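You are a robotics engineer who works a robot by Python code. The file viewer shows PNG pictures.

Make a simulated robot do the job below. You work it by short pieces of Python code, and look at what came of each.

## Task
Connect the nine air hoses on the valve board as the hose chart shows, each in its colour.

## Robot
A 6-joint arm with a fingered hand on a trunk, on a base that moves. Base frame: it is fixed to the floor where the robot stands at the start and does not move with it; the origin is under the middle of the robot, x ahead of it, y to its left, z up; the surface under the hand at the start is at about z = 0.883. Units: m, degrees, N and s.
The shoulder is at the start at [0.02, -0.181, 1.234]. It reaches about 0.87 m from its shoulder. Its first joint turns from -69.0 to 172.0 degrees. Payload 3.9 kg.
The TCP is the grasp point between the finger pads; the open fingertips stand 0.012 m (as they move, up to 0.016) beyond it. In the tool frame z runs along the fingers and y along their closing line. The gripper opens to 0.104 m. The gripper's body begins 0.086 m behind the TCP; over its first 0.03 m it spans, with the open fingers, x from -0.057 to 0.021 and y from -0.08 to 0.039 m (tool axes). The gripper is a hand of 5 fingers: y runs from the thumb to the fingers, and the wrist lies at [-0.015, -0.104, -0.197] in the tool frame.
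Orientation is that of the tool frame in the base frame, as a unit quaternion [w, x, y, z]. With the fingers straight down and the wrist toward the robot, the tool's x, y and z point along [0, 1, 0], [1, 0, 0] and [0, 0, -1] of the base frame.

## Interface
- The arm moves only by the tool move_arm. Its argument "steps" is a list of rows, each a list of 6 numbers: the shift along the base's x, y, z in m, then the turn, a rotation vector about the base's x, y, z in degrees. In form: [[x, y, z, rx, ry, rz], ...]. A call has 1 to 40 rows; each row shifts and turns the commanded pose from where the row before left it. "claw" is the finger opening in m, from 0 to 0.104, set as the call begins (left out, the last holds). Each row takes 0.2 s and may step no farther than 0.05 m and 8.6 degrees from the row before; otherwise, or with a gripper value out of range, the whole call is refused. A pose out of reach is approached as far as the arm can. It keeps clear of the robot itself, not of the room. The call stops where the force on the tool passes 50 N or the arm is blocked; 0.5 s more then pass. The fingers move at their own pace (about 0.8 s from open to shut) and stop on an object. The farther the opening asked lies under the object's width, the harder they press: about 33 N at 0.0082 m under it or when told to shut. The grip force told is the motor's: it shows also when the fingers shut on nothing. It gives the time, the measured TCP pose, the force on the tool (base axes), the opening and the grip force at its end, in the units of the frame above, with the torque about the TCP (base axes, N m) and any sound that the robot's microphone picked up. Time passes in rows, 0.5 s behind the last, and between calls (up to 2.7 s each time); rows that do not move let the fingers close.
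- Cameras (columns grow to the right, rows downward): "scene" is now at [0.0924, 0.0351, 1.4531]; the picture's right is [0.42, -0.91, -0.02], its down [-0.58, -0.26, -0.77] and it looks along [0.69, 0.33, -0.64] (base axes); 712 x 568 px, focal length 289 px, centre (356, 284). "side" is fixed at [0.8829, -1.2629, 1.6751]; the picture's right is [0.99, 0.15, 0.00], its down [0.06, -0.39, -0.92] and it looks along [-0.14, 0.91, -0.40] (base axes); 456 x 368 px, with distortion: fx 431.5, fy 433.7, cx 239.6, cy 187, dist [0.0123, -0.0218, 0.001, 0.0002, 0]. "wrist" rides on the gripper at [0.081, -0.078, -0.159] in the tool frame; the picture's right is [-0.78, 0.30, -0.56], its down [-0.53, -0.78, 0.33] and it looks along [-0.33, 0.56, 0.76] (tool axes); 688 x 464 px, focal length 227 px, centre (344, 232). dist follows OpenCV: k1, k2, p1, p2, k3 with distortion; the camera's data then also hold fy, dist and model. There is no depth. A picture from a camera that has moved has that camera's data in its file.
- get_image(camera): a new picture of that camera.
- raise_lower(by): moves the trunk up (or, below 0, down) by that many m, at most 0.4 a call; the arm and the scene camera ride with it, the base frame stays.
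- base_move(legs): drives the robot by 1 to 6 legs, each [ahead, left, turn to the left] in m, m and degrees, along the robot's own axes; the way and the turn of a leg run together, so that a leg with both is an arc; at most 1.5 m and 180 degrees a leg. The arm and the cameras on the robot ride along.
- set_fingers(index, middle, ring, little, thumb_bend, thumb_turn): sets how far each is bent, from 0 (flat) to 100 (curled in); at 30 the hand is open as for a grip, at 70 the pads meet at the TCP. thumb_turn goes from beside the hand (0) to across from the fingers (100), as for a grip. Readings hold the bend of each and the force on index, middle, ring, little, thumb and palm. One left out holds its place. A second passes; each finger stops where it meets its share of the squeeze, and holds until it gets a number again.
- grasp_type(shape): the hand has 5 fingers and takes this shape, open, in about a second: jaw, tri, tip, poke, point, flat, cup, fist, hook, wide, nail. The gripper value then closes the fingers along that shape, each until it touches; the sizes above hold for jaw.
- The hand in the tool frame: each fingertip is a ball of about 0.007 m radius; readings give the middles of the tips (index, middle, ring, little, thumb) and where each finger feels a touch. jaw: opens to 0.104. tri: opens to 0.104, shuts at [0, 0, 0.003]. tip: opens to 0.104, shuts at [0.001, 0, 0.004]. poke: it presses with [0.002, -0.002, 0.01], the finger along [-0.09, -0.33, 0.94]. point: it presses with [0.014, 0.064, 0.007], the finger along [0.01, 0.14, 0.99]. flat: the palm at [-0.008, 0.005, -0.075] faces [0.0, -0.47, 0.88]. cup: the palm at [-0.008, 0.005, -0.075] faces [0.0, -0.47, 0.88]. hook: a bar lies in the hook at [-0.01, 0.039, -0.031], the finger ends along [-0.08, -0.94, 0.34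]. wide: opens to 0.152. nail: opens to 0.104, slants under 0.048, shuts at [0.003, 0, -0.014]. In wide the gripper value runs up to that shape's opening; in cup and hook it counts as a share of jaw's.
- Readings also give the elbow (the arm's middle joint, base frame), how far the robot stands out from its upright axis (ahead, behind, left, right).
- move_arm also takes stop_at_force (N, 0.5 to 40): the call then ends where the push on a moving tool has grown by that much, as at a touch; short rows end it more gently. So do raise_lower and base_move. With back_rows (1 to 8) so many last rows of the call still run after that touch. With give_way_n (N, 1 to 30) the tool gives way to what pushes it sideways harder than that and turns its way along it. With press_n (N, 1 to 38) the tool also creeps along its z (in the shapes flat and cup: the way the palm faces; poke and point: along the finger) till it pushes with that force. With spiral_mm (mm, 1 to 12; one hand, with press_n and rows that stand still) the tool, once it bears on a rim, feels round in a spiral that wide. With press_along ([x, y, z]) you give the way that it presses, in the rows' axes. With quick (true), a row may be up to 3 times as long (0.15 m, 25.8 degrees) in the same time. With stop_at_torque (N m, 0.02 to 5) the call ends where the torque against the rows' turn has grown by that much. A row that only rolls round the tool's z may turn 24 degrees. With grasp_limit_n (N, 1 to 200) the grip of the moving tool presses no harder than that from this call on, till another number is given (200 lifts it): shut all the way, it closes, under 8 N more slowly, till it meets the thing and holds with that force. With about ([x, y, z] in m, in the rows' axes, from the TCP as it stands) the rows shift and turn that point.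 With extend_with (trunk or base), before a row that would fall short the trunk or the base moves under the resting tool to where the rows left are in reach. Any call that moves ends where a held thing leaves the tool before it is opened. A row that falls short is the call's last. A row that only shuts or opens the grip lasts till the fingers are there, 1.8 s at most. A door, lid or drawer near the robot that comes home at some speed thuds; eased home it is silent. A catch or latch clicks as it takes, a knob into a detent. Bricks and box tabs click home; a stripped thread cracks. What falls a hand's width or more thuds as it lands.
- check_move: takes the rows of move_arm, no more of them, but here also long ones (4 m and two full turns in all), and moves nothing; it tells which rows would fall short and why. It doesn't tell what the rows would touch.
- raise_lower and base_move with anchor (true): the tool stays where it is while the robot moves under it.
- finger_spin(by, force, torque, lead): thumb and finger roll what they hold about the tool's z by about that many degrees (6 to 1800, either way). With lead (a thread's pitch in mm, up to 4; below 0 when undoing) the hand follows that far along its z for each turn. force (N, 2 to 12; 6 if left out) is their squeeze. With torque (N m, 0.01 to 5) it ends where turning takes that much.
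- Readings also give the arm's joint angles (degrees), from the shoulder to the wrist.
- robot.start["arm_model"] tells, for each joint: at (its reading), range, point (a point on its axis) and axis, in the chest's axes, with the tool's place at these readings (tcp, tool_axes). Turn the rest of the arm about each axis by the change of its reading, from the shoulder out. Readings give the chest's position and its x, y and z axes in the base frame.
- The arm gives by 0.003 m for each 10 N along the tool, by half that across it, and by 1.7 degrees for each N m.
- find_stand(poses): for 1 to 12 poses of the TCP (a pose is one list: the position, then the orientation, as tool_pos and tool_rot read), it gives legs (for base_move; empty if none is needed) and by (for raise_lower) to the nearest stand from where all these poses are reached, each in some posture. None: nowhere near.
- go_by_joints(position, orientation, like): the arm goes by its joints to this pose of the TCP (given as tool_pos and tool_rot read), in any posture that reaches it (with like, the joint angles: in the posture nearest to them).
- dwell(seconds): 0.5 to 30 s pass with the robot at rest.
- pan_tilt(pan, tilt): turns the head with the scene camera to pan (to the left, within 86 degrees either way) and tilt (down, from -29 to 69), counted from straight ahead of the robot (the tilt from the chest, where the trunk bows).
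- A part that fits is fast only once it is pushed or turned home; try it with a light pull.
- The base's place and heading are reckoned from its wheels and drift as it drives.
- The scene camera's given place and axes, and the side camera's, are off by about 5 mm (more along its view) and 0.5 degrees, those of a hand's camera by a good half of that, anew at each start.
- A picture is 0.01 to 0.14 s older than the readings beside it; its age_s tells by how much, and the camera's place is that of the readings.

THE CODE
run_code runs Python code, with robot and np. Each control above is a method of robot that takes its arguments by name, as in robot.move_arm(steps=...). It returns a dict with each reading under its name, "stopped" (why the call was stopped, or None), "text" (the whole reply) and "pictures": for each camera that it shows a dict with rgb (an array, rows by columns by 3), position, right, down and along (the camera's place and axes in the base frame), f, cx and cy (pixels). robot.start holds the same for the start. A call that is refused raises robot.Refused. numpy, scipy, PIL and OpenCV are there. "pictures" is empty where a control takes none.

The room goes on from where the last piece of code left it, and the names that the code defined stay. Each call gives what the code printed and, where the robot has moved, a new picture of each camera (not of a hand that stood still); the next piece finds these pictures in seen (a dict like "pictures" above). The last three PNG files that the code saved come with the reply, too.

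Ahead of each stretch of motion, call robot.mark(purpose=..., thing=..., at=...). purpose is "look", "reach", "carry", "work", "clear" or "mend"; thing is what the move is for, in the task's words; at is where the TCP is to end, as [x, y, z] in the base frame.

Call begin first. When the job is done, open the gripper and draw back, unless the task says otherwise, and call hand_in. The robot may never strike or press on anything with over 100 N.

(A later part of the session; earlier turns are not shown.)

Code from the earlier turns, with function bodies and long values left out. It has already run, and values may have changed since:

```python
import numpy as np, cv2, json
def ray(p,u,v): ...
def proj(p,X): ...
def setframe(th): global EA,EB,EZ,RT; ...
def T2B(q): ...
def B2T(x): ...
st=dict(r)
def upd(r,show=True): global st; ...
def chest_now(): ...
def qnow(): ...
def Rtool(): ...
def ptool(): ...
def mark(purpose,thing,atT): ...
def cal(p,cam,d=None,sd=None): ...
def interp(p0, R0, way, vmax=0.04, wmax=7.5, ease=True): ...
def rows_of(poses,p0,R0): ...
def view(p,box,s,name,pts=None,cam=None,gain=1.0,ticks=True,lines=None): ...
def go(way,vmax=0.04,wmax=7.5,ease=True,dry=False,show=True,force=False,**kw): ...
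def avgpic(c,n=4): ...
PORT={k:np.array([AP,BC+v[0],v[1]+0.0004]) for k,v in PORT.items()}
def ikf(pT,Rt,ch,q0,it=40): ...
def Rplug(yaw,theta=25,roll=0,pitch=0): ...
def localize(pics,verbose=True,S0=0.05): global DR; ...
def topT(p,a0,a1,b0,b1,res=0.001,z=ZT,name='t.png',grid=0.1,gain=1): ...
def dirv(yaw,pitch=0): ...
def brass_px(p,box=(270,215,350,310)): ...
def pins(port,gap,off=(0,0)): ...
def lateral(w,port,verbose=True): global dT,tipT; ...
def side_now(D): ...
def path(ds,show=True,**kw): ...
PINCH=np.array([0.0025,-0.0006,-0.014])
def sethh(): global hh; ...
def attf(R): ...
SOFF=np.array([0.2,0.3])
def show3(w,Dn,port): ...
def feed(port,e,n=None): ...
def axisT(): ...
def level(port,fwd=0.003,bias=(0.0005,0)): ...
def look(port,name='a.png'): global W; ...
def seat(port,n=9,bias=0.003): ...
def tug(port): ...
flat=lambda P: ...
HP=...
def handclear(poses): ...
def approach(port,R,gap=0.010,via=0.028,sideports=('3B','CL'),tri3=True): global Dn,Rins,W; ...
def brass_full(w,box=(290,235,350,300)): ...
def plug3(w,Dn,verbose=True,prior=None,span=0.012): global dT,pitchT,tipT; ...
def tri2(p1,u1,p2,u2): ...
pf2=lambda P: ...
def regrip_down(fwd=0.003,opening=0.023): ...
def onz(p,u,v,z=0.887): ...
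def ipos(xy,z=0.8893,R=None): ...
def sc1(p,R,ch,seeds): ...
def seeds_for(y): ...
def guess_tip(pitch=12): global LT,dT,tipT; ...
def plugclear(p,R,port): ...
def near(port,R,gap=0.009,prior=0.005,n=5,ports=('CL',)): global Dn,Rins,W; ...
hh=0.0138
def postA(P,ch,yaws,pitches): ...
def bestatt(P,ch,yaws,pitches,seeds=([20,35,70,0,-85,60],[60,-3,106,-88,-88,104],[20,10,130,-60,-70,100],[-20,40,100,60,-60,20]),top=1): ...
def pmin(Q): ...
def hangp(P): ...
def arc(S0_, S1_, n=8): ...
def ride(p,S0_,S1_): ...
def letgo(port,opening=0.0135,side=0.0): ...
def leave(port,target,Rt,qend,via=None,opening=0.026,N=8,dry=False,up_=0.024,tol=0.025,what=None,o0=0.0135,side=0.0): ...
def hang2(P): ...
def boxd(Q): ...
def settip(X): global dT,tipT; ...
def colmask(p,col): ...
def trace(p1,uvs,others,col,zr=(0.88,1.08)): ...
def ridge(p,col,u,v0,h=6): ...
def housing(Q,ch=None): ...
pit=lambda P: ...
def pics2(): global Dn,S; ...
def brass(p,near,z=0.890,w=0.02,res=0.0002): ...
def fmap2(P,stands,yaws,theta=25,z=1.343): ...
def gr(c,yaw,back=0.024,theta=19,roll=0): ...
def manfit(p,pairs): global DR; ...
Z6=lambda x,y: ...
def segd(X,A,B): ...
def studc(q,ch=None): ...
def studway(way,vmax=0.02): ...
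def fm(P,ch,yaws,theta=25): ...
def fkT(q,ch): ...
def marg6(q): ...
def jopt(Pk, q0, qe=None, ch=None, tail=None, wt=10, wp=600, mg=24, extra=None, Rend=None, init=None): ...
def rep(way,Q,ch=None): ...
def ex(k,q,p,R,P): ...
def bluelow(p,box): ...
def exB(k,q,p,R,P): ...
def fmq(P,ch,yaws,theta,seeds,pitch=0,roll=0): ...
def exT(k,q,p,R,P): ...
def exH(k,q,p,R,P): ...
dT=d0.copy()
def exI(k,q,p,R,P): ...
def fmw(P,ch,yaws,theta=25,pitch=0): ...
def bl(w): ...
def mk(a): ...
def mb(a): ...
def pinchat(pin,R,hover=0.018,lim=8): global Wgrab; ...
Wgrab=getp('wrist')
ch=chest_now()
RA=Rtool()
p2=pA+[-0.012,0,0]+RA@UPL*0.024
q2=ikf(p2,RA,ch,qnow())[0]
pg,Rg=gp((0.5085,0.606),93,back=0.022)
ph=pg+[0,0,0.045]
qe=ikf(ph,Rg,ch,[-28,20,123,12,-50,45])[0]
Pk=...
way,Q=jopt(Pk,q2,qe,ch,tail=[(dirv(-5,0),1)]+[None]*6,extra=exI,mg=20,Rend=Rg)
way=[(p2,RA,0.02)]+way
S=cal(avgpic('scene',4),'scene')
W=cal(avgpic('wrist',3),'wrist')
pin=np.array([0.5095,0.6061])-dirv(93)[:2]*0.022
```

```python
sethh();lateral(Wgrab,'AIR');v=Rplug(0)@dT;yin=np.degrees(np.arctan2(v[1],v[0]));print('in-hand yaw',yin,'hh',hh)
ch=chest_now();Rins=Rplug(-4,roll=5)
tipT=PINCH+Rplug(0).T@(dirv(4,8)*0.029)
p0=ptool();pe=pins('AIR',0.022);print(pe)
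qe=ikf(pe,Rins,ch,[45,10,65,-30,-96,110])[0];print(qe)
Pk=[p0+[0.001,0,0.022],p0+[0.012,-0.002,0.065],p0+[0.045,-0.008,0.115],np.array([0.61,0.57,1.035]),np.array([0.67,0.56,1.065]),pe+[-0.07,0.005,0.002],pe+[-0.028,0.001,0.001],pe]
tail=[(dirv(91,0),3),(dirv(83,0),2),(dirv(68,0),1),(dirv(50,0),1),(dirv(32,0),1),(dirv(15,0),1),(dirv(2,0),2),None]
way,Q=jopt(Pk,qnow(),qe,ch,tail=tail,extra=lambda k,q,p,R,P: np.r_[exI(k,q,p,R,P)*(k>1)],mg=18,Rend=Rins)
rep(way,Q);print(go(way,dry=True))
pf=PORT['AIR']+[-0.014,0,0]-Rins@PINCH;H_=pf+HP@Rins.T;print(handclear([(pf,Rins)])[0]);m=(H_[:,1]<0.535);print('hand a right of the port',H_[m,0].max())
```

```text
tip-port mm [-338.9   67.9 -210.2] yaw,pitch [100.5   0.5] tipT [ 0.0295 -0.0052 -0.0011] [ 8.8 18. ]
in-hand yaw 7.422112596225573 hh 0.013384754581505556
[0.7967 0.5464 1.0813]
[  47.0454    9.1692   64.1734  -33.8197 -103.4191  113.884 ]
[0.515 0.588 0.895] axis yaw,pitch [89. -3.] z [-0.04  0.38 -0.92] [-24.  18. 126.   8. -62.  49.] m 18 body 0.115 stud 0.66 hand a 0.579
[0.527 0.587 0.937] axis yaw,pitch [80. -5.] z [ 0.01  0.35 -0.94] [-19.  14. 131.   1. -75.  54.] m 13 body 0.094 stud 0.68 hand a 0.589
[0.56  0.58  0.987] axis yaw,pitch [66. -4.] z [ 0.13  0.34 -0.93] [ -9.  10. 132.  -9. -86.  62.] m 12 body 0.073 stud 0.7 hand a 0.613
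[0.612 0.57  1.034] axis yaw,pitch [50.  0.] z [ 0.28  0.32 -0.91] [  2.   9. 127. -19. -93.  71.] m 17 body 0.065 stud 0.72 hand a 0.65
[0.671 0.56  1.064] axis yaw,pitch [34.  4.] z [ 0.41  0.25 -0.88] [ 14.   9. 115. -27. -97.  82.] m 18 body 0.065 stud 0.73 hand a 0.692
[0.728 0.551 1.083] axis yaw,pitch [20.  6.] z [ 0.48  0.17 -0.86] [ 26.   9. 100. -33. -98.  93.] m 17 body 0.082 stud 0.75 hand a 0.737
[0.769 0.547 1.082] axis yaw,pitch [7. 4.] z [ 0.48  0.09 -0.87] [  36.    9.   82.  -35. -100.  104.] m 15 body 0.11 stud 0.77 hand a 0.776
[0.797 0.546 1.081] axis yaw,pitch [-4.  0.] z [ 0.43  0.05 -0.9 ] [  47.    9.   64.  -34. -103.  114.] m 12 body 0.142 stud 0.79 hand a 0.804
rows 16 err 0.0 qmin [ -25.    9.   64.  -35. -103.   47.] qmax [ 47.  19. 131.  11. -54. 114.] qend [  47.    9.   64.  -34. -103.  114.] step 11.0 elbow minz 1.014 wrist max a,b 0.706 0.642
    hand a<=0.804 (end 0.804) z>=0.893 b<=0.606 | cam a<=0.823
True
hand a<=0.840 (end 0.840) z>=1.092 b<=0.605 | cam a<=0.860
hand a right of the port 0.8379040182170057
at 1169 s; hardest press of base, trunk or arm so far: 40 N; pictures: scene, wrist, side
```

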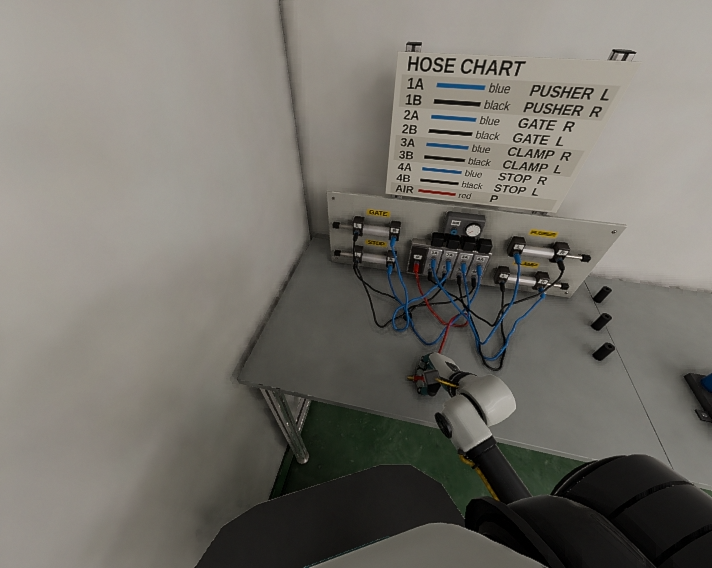

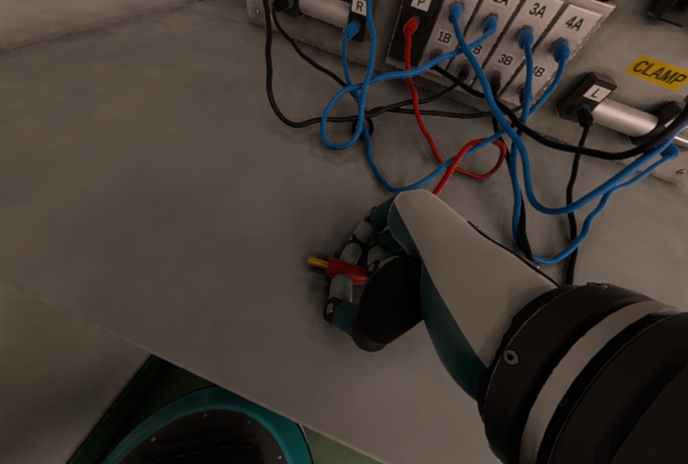

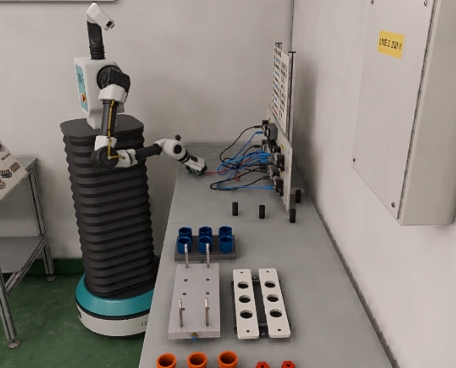

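```python
Dn=side_now(avgpic('side',6))
ug=np.array([330+858/6,190+240/6])
o,d=ray(S,*ug);pts=[]
for a in (0.835,0.845,0.855,0.865):
    oT=B2T(o);dTt=B2T(o+d)-oT;X=oT+dTt*(a-oT[0])/dTt[0];pts.append(X);print(X,proj(Dn,T2B(X))+SOFF)
view(Dn,(250,115,290,150),25,'a.png',gain=1.3,pts=pts+[PORT['AIR']]);
```

```text
[0.835  0.5014 1.1181] [265.2867 130.8602]
[0.845  0.4989 1.1116] [267.465  132.3388]
[0.855  0.4964 1.1051] [269.6414 133.8161]
[0.865  0.4939 1.0986] [271.816  135.2922]
at 1169 s; hardest press of base, trunk or arm so far: 40 N; pictures: a.png
```

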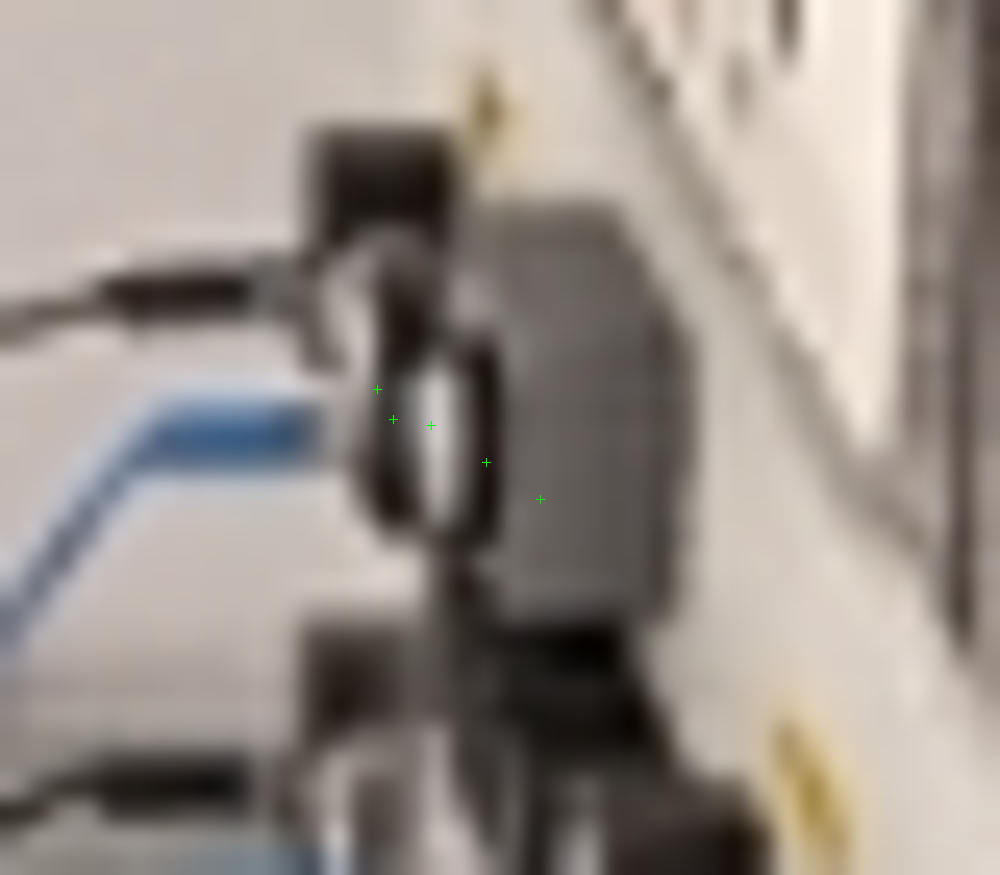

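```python
mark('carry','red hose to AIR',pe)
r=go(way,vmax=0.035);print(r.get('touch'))
S=cal(avgpic('scene',2),'scene');W=cal(avgpic('wrist',2),'wrist');localize([S,W],S0=0.008)
Dn=side_now(avgpic('side',6));sethh();X=plug3(W,Dn,prior=0.004);print('tip-port',((X-PORT['AIR'])*1000).round(1));show3(W,Dn,'AIR');print(brass_px(W,(290,235,350,300)))
```

```text
rows 16 err 0.0 qmin [ -25.    9.   64.  -35. -103.   47.] qmax [ 47.  19. 131.  11. -54. 114.] qend [  47.    9.   64.  -34. -103.  114.] step 11.0 elbow minz 1.014 wrist max a,b 0.706 0.642
    hand a<=0.804 (end 0.804) z>=0.893 b<=0.606 | cam a<=0.823
t 1172.9 stop None T [0.7979 0.5479 1.0762] F [-0.5432  0.667  -0.4   ] M [-0.0359  0.0202 -0.03  ] gap 0.0072 gf 8.0 ff [7.2, 0.1, 0.1, 0.0, 7.0, 0.1] q [46.5, 8.9, 0.0, 65.3, -33.9, -104.2, 114.1]
{'touch': [[0.0032, 0.0049, -0.0135], None, None, None, [0.0032, -0.0078, -0.0145]], "joints allow a turn about the tool's z of": [40.0, -280.0], 'hardest press of base, trunk or arm so far': '40 N', 'stops so far': 1}
[[0.0032, 0.0049, -0.0135], None, None, None, [0.0032, -0.0078, -0.0145]]
drift [ 5.5 -2.1] -3.14 n 18 rms 0.16 base [ 0.088  0.665 27.563]
brass(tool) [ 0.0225 -0.0032 -0.0019] L 0.0228 q 29.0 in-hand pitch -5.9 world yaw,pitch [-2.7 -5.7]
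tip-port [-19.    1.6 -11.6]
(array([317.4, 262.5]), np.float64(19.3), array([ 7.2, 20.6]))
at 1173 s; hardest press of base, trunk or arm so far: 40 N; pictures: scene, wrist, side, a.png
```

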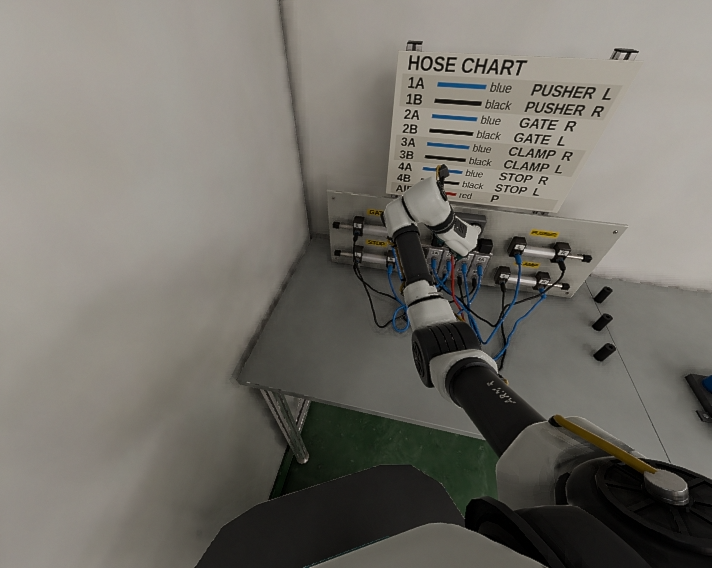

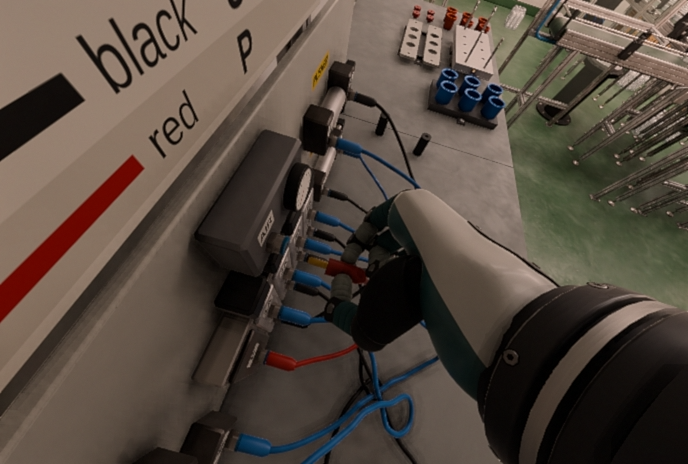

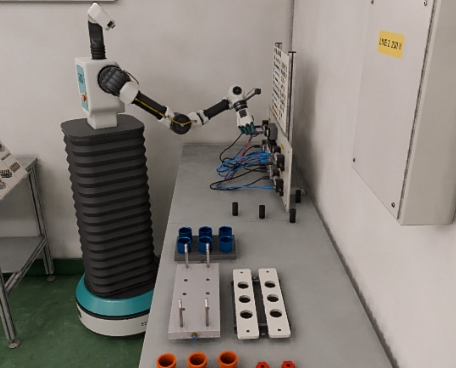

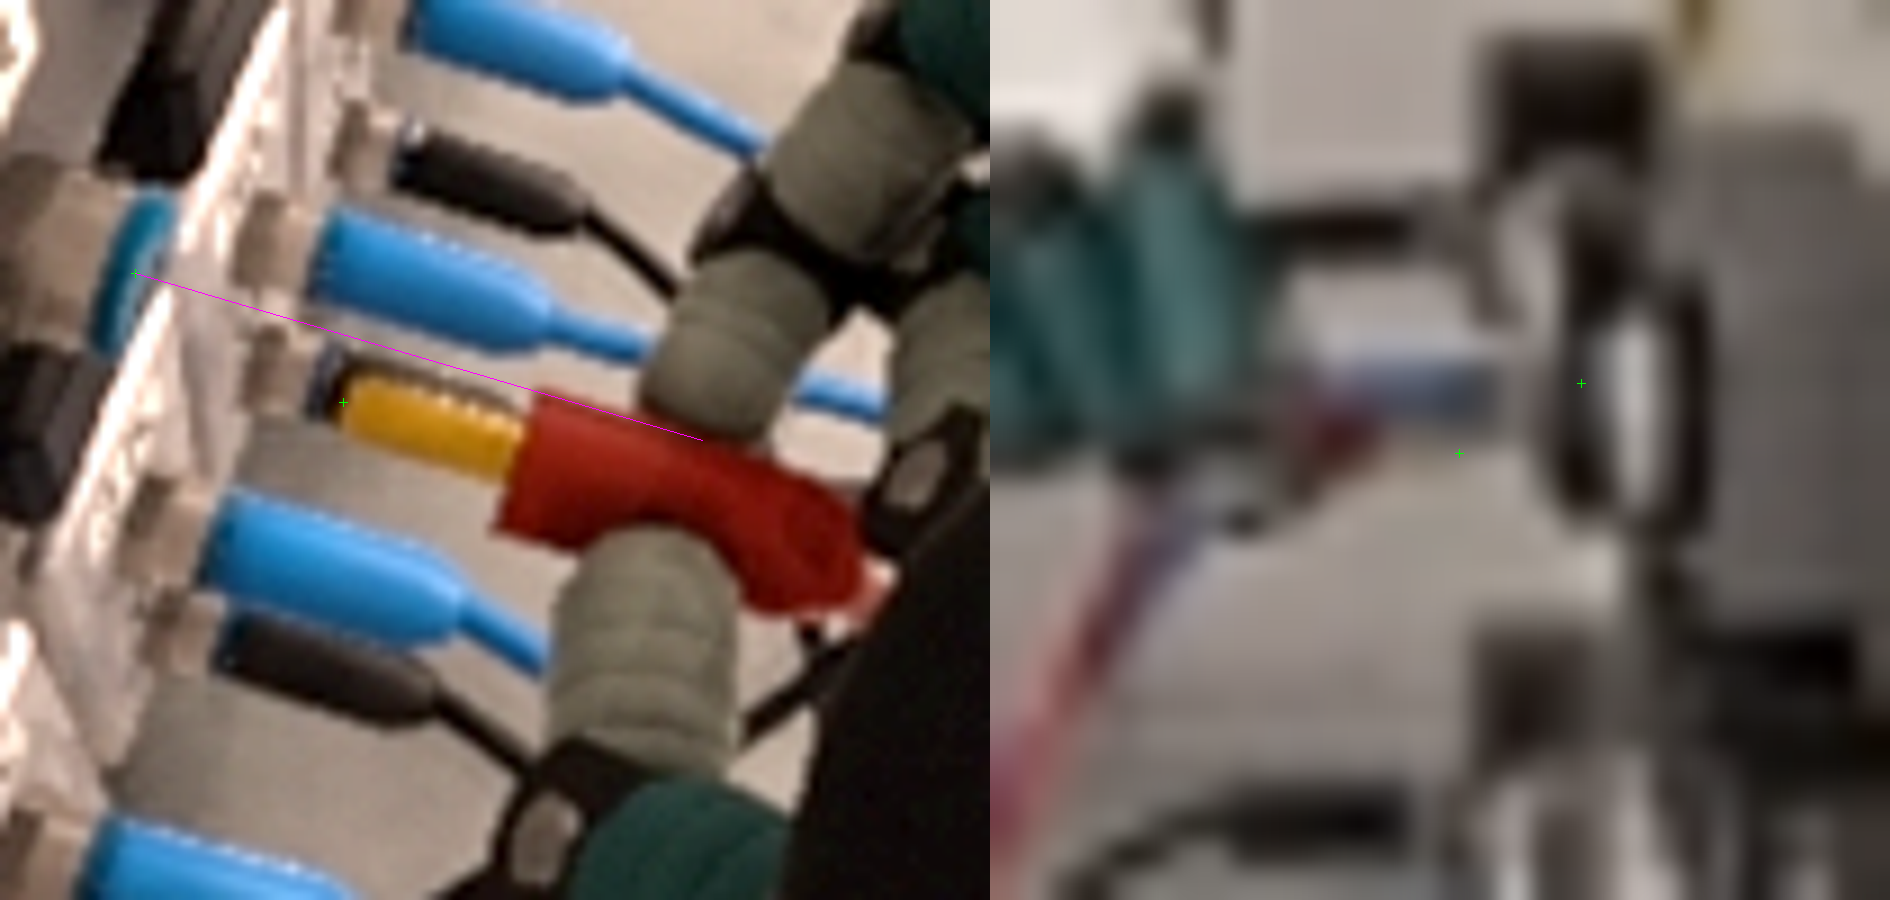

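```python
X=plug3(W,None,prior=0.0);print(((X-PORT['AIR'])*1000).round(1))
Rins=Rplug(-3,roll=5)
mark('work','red hose into AIR',pins('AIR',-0.016))
r=go([(pins('AIR',0.007),Rins)],vmax=0.008,wmax=4);print(r.get('touch'))
W=cal(avgpic('wrist',2),'wrist');Dn=side_now(avgpic('side',10));sethh();X=plug3(W,None,prior=0.0);print('tip-port',((X-PORT['AIR'])*1000).round(1));show3(W,Dn,'AIR');print(brass_px(W,(290,235,350,300)))
u=proj(Dn,T2B(PORT['AIR']));print('port px',u+SOFF)
a=Dn['rgb'].astype(float);x0,y0=int(u[0])-10,int(u[1])-5
print('cols',np.arange(x0,x0+12))
for y in range(y0,y0+10): print(y,((a[y,x0:x0+12,0]+a[y,x0:x0+12,1])/2-a[y,x0:x0+12,2]).round().astype(int),' R-G',(a[y,x0:x0+7,0]-a[y,x0:x0+7,1]).astype(int))
```

```text
brass(tool) [ 0.0235 -0.0045 -0.0046] L 0.0225 q None in-hand pitch 1.4 world yaw,pitch [0.  1.9]
[-19.1   3.   -7.6]
rows 4 err 0.0 qmin [  47.    9.   62.  -33. -103.  113.] qmax [  48.   10.   65.  -33. -102.  114.] qend [  48.   10.   62.  -33. -102.  113.] step 1.0 elbow minz 1.139 wrist max a,b 0.718 0.643
    hand a<=0.816 (end 0.816) z>=1.084 b<=0.607 | cam a<=0.835
t 1174.9 stop None T [0.8068 0.5403 1.087 ] F [ 0.2987  0.3329 -0.2   ] M [-0.0026 -0.0096  0.    ] gap 0.0072 gf 7.6 ff [7.2, 0.0, 0.1, 0.1, 7.0, 0.0] q [47.8, 10.2, 0.0, 64.6, -32.9, -103.1, 111.9]
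{'touch': [[0.003, 0.0044, -0.0138], None, None, None, [0.0026, -0.0083, -0.0158]], "joints allow a turn about the tool's z of": [60.0, -270.0], 'hardest press of base, trunk or arm so far': '40 N', 'stops so far': 1}
[[0.003, 0.0044, -0.0138], None, None, None, [0.0026, -0.0083, -0.0158]]
brass(tool) [ 0.0222 -0.0056 -0.0058] L 0.0217 q None in-hand pitch 1.6 world yaw,pitch [3.3 2.3]
tip-port [-10.3  -2.    3.9]
(array([318. , 263.8]), np.float64(18.1), array([ 7.8, 18.6]))
port px [265.9205 132.0756]
cols [255 256 257 258 259 260 261 262 263 264 265 266]
126 [-12  -8  -1   4   4   5   6   8   8   7   6   6]  R-G [-24 -17  -6   1   3   4   5]
127 [-12  -9  -2   3   4   6   8   8   8   7   6   5]  R-G [-25 -18  -8   0   3   5   7]
128 [-12  -8   0   5   8   8   9   9   8   6   4   4]  R-G [-23 -17  -7   2   7   9   8]
129 [-8 -4  2  8 12 14 12 11 10  7  4  2]  R-G [-17 -11  -1   9  15  16  14]
130 [-3  0  5 12 17 18 18 16 13  8  4  2]  R-G [-8 -4  4 15 24 25 21]
131 [ 0  2  7 12 17 19 19 18 16 10  3  0]  R-G [-2  1  6 15 26 30 24]
132 [-2  3  6 10 12 12 12 14 13  8  2  2]  R-G [ 1  2  3 11 19 23 20]
133 [-2  2  6  7  8  6  6  8  9  7  4  3]  R-G [ 2  1  3  6 11 13 12]
134 [0 4 7 8 8 7 8 8 8 7 6 5]  R-G [4 3 4 6 8 8 7]
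135 [ 5  8 10  9 10 10 10 10 10  8  6  6]  R-G [8 6 7 6 7 7 7]
at 1175 s; hardest press of base, trunk or arm so far: 40 N; pictures: scene, wrist, side, a.png
```

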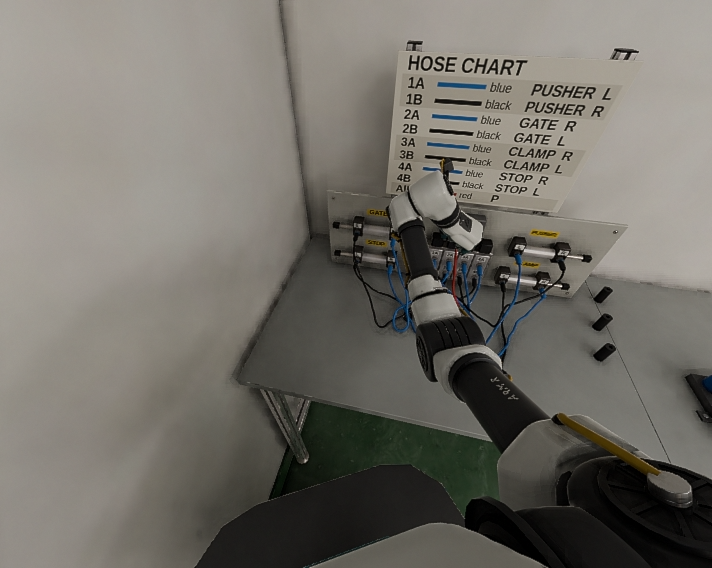

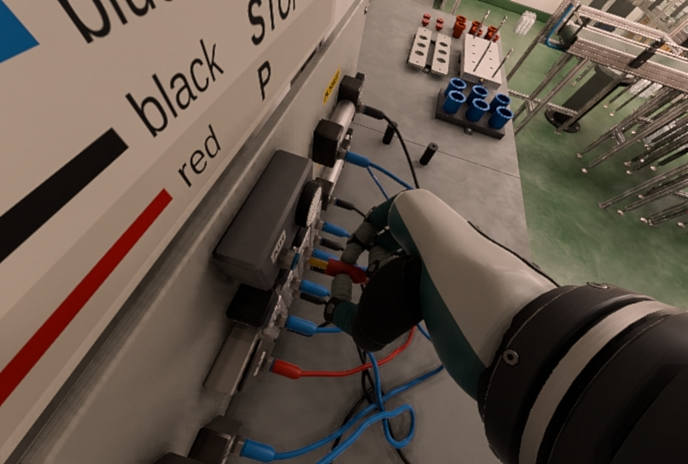

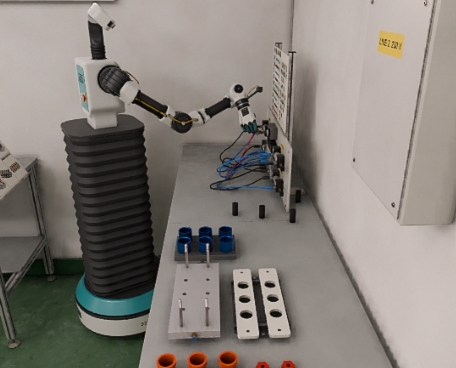

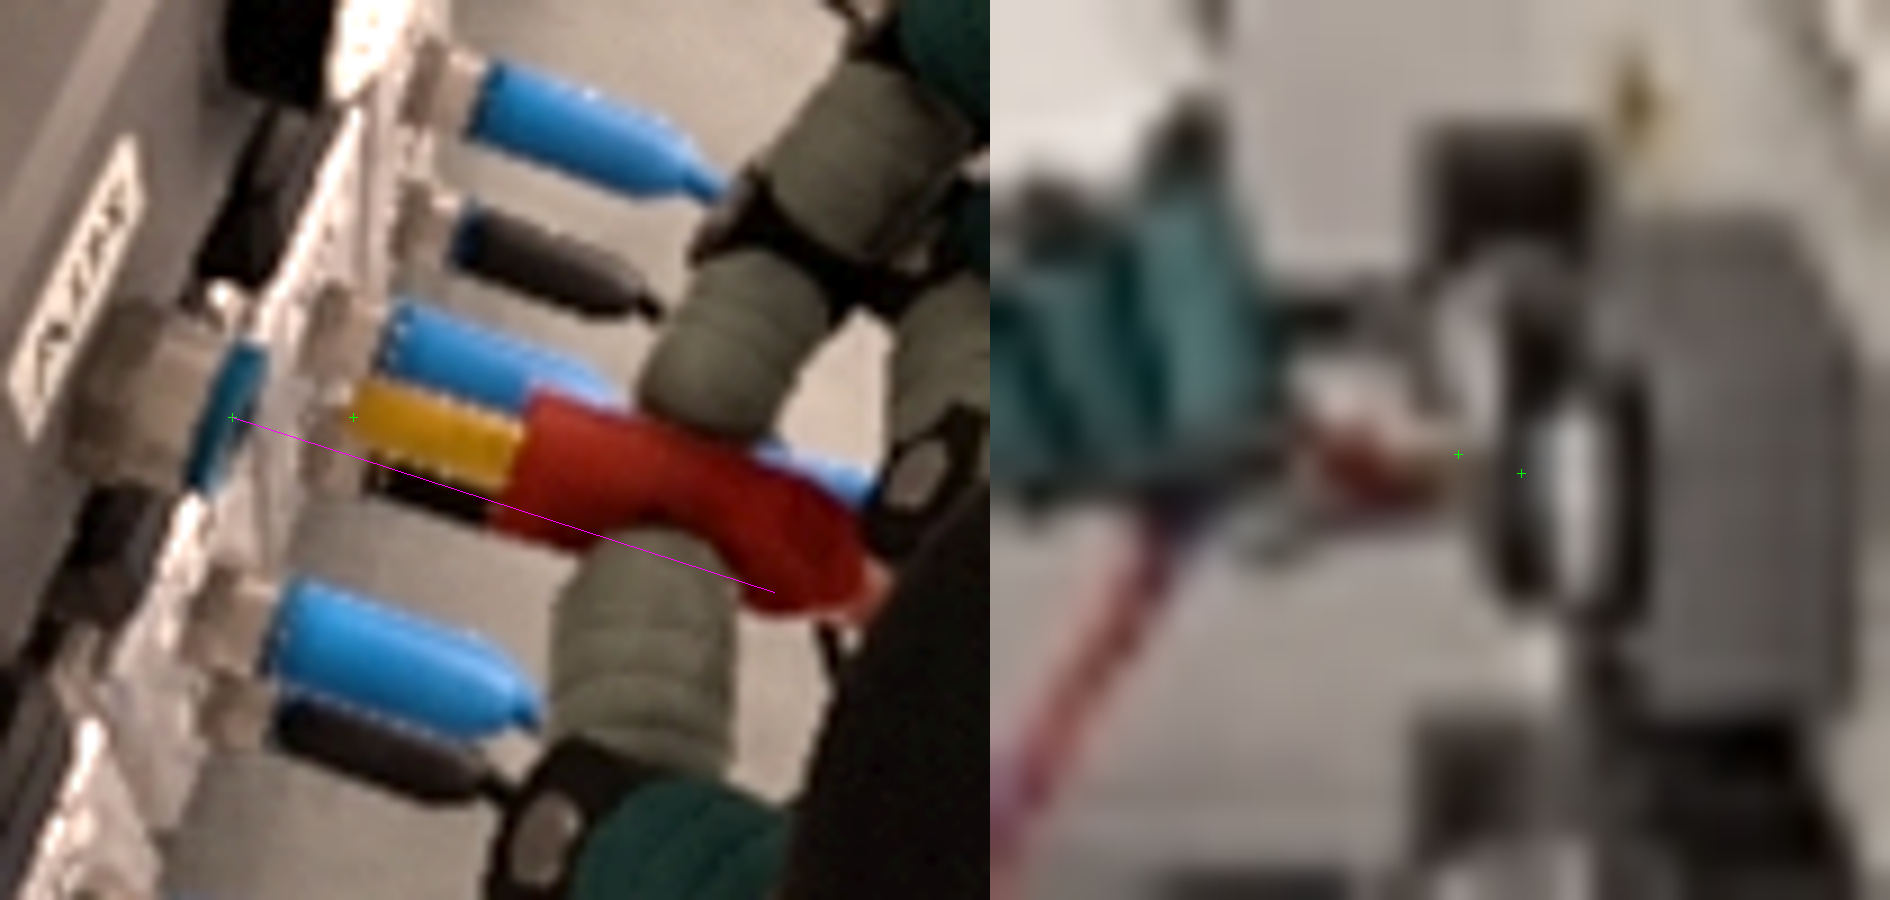

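```python
x=feed('AIR',np.array([-0.0103,-0.0028,0.0033]),n=12);look('AIR');print(st.get('touch'),'pinch-port',((ptool()+Rtool()@axisT()-PORT['AIR'])*1000).round(1))
```

```text
feed: stop True tip-port [1.  3.6 0.7] F [-0.8  0.2 -0.2]
brass (array([321.6, 264.9]), np.float64(18.9), array([ 7.2, 13.2]))
[[0.0028, 0.0044, -0.0144], None, None, None, [0.0032, -0.0082, -0.0145]] pinch-port [-28.   -0.8  -0.1]
at 1178 s; hardest press of base, trunk or arm so far: 40 N; pictures: scene, wrist, side, a.png
```

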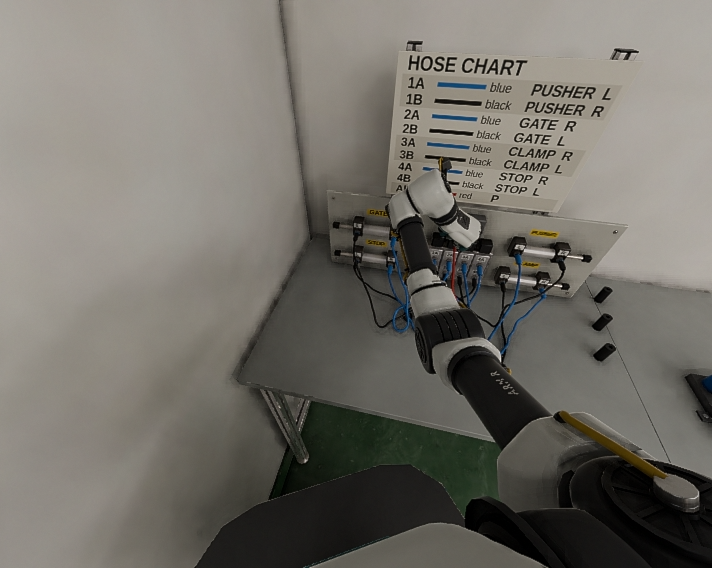

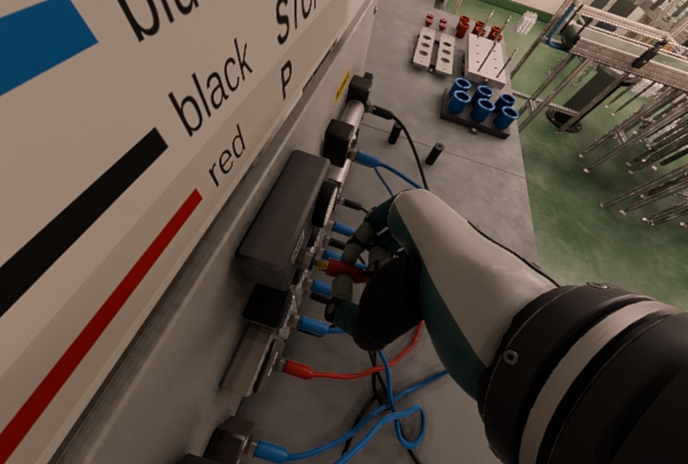

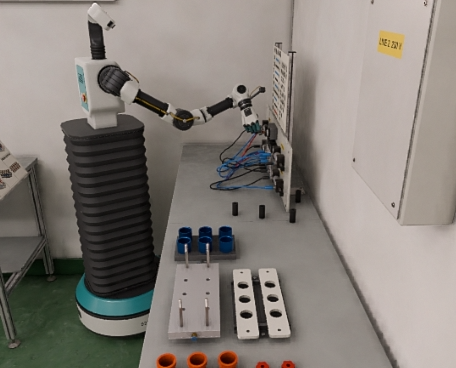

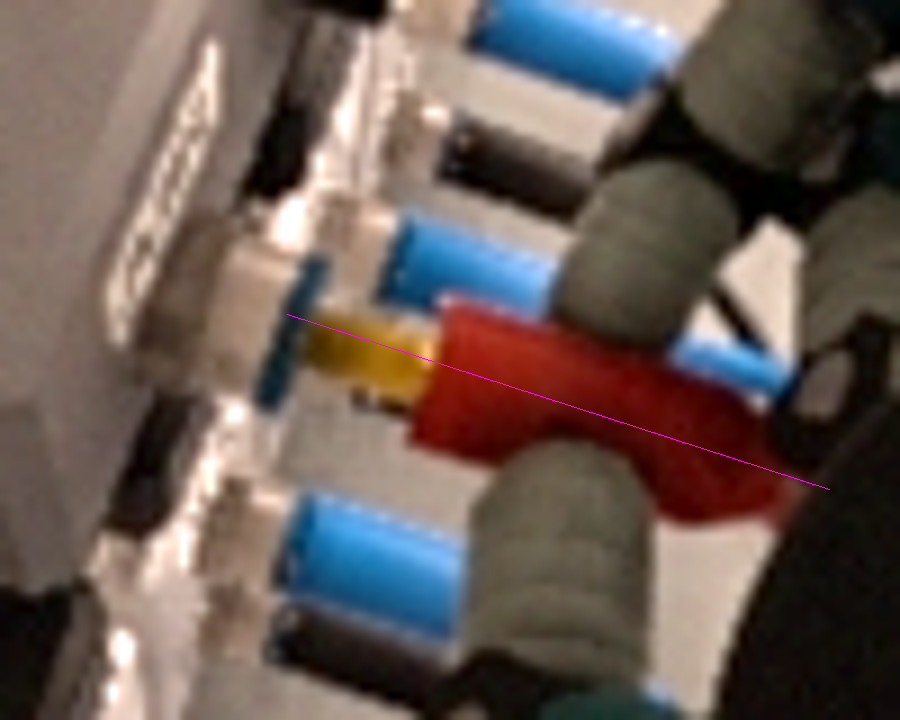

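```python
r=path([[0.001,0.0002,0]]*2+[[0.001,0,0]]*5,stop_at_force=3.5);print(r.get('touch'))
look('AIR');print('pinch-port',((ptool()+Rtool()@axisT()-PORT['AIR'])*1000).round(1))
```

```text
t 1179.0 stop stopped in row 5: the force on the tool changed by as much as was asked; the commanded pose now lies on the row's line, as far along as the tool got T [0.8213 0.5432 1.0857] F [-3.2805 -0.2409 -1.4   ] M [-0.0079 -0.0289  0.01  ] gap 0.0072 gf 8.1 ff [7.4, 0.0, 0.0, 0.0, 7.6, 0.1] q [50.5, 10.2, 0.0, 58.7, -32.9, -100.2, 113.3]
{'touch': [[0.0029, 0.0045, -0.0145], None, None, None, [0.0033, -0.007, -0.0148]], "joints allow a turn about the tool's z of": [50.0, -230.0], 'hardest press of base, trunk or arm so far': '40 N', 'stops so far': 1, 'stopped in row 5': "the force on the tool changed by as much as was asked; the commanded pose now lies on the row's line, as far along as the tool got"}
[[0.0029, 0.0045, -0.0145], None, None, None, [0.0033, -0.007, -0.0148]]
brass (array([322.5, 265.5]), np.float64(21.2), array([ 7.3, 12.4]))
pinch-port [-26.   -2.9   1. ]
at 1179 s; hardest press of base, trunk or arm so far: 40 N; pictures: scene, wrist, side, a.png
```

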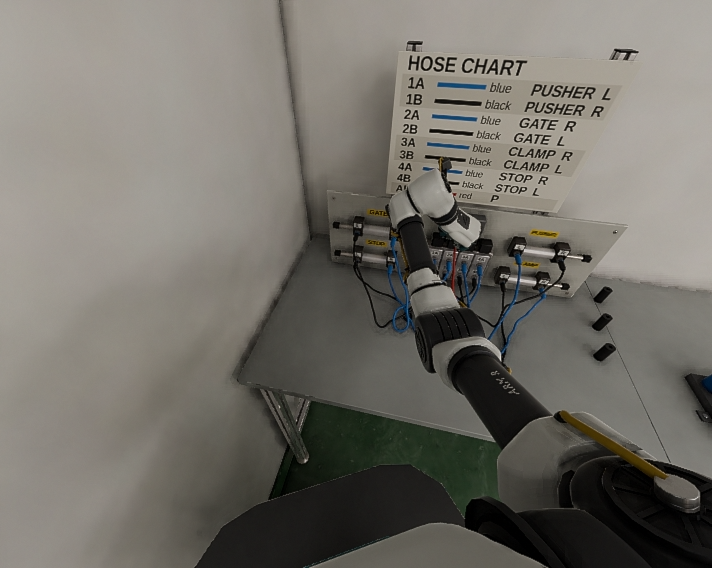

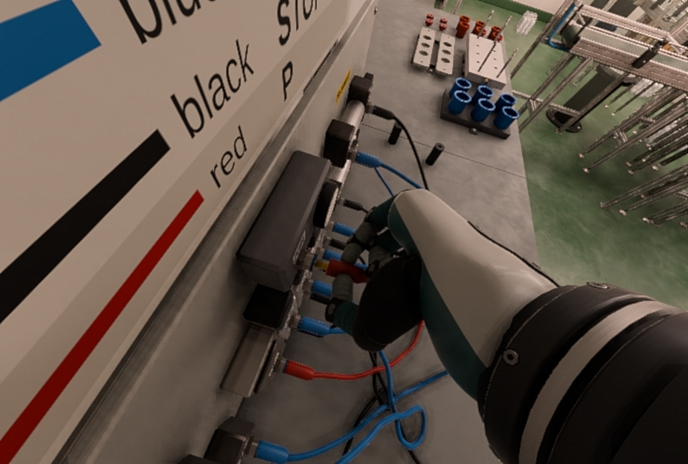

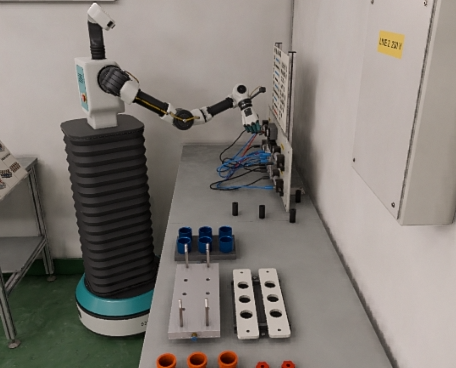

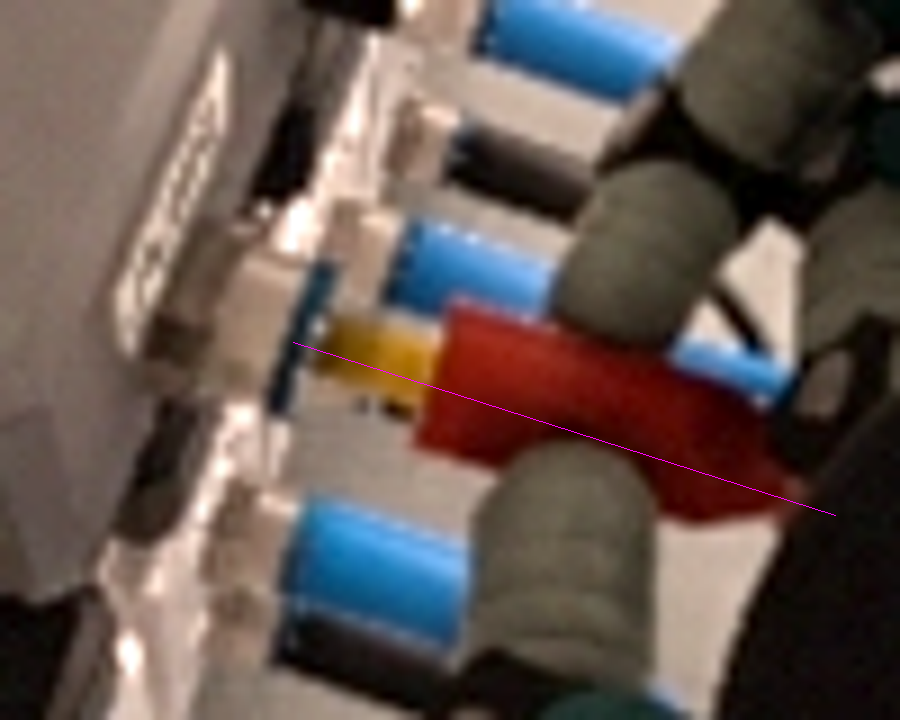

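```python
r=path([[0.0002,0.0003,-0.0007]]*3+[[0.001,0,0]]*4,stop_at_force=3.5);print(r.get('touch'))
look('AIR');print('pinch-port',((ptool()+Rtool()@axisT()-PORT['AIR'])*1000).round(1))
```

```text
t 1180.8 stop stopped in row 6: the force on the tool changed by as much as was asked; the commanded pose now lies on the row's line, as far along as the tool got T [0.8216 0.5457 1.0821] F [-3.1406 -0.4867  0.8   ] M [ 0.0271 -0.0904 -0.05  ] gap 0.0073 gf 7.8 ff [7.9, 0.0, 0.0, 0.0, 7.7, 0.0] q [50.7, 10.1, 0.0, 58.2, -33.0, -99.9, 113.7]
{'touch': [[0.0024, 0.0054, -0.0142], None, None, None, [0.0032, -0.0063, -0.0155]], "joints allow a turn about the tool's z of": [50.0, -230.0], 'hardest press of base, trunk or arm so far': '40 N', 'stops so far': 1, 'stopped in row 6': "the force on the tool changed by as much as was asked; the commanded pose now lies on the row's line, as far along as the tool got"}
[[0.0024, 0.0054, -0.0142], None, None, None, [0.0032, -0.0063, -0.0155]]
brass (array([323.3, 264.1]), np.float64(21.9), array([ 7.5, 11.8]))
pinch-port [-25.7  -0.4  -2.6]
at 1181 s; hardest press of base, trunk or arm so far: 40 N; pictures: scene, wrist, side, a.png
```

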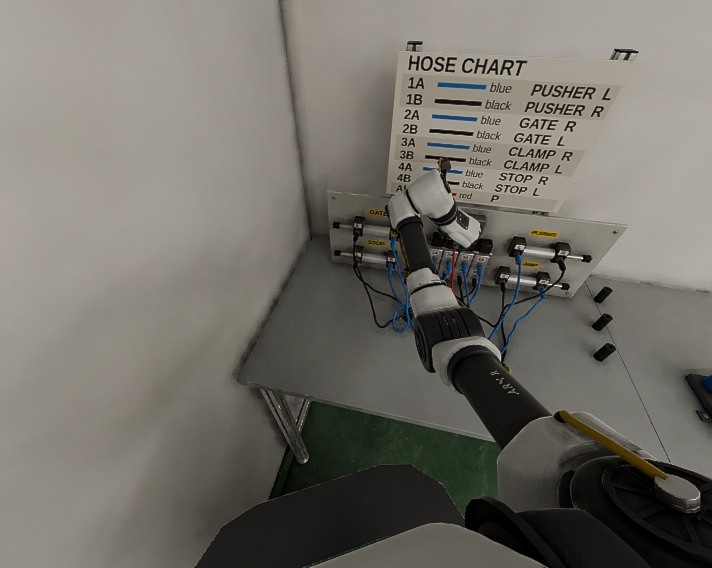

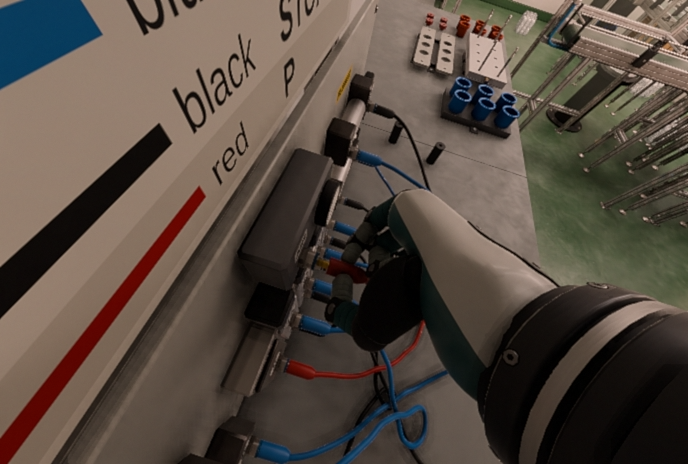

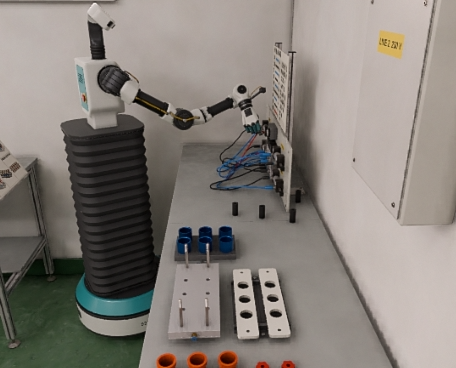

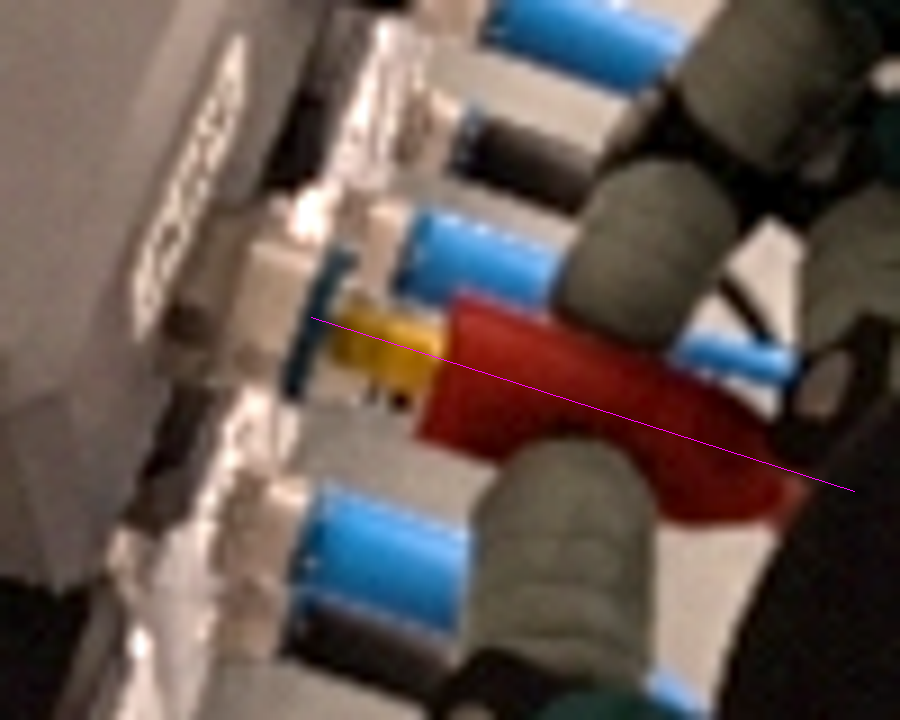

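```python
r=path([[0.001,-0.0002,0.0005]]*2+[[0.001,0,0]]*4,stop_at_force=5);print(r.get('touch'))
look('AIR');print('pinch-port',((ptool()+Rtool()@axisT()-PORT['AIR'])*1000).round(1))
```

```text
t 1182.2 stop None T [0.8242 0.5447 1.0837] F [-5.7957  1.1747  1.2   ] M [-0.0238 -0.0868  0.02  ] gap 0.0072 gf 8.1 ff [7.5, 0.1, 0.0, 0.1, 8.4, 0.0] q [51.4, 10.1, 0.0, 56.7, -32.9, -99.3, 113.9]
{'touch': [[0.0037, 0.0049, -0.0135], None, None, None, [0.0035, -0.0077, -0.0146]], "joints allow a turn about the tool's z of": [40.0, -220.0], 'hardest press of base, trunk or arm so far': '40 N', 'stops so far': 1}
[[0.0037, 0.0049, -0.0135], None, None, None, [0.0035, -0.0077, -0.0146]]
brass (array([324.7, 264.8]), np.float64(18.2), array([6.9, 8.5]))
pinch-port [-23.1  -1.4  -1. ]
at 1182 s; hardest press of base, trunk or arm so far: 40 N; pictures: scene, wrist, side, a.png
```

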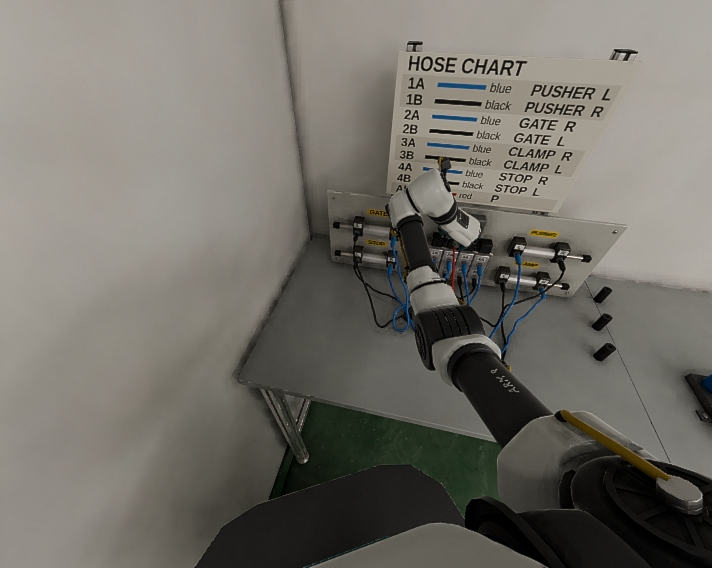

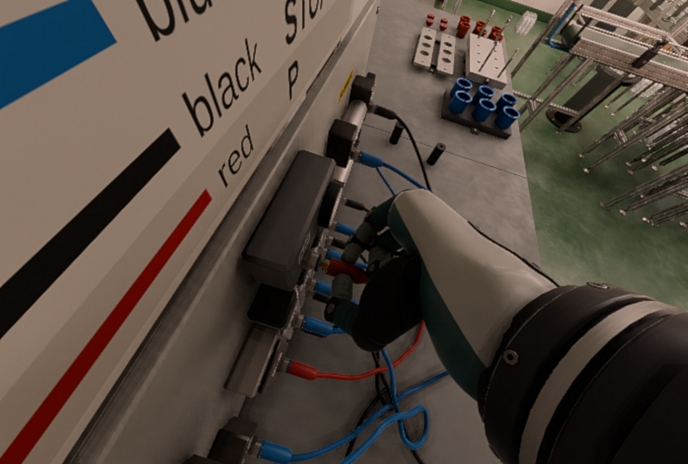

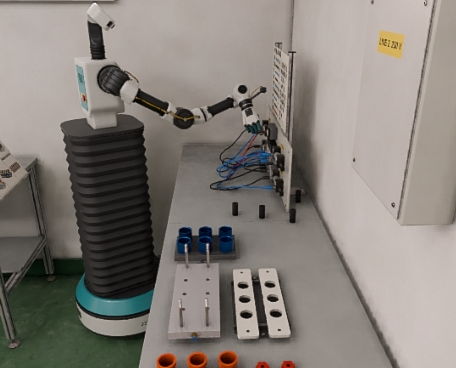

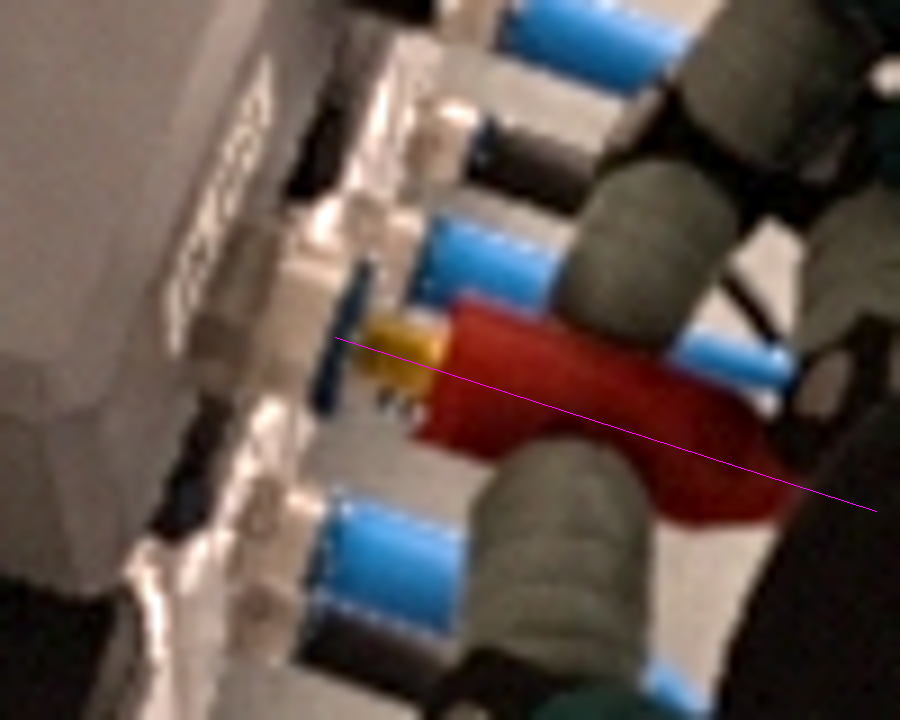

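```python
mark('work','red hose into AIR',ptool()+[0.009,0,0])
print(seat('AIR',n=9,bias=0.002));print(st.get('heard'),st.get('touch'))
```

```text
grip [19.5, 0.0, 0.1, 0.0, 19.9, 0.0] [[0.0038, 0.0053, -0.0127], None, None, None, [0.0036, -0.0077, -0.013]] [-7.2  0.8  0. ]
t 1185.3 stop None T [0.8356 0.5447 1.0849] F [-22.1455   0.1631   0.7   ] M [ 0.026  -0.2456 -0.09  ] gap 0.0068 gf 22.0 ff [23.4, 0.0, 0.0, 0.0, 23.0, 0.0] q [54.8, 10.3, 0.0, 49.8, -33.0, -96.4, 115.4]
{'touch': [[0.0043, 0.0049, -0.0118], None, None, None, [0.0012, -0.0065, -0.014]], "joints allow a turn about the tool's z of": [30.0, -210.0], 'heard': 'snap', 'hardest press of base, trunk or arm so far': '40 N', 'stops so far': 1}
brass None
True
snap [[0.0043, 0.0049, -0.0118], None, None, None, [0.0012, -0.0065, -0.014]]
at 1185 s; hardest press of base, trunk or arm so far: 40 N; pictures: scene, wrist, side, a.png
```

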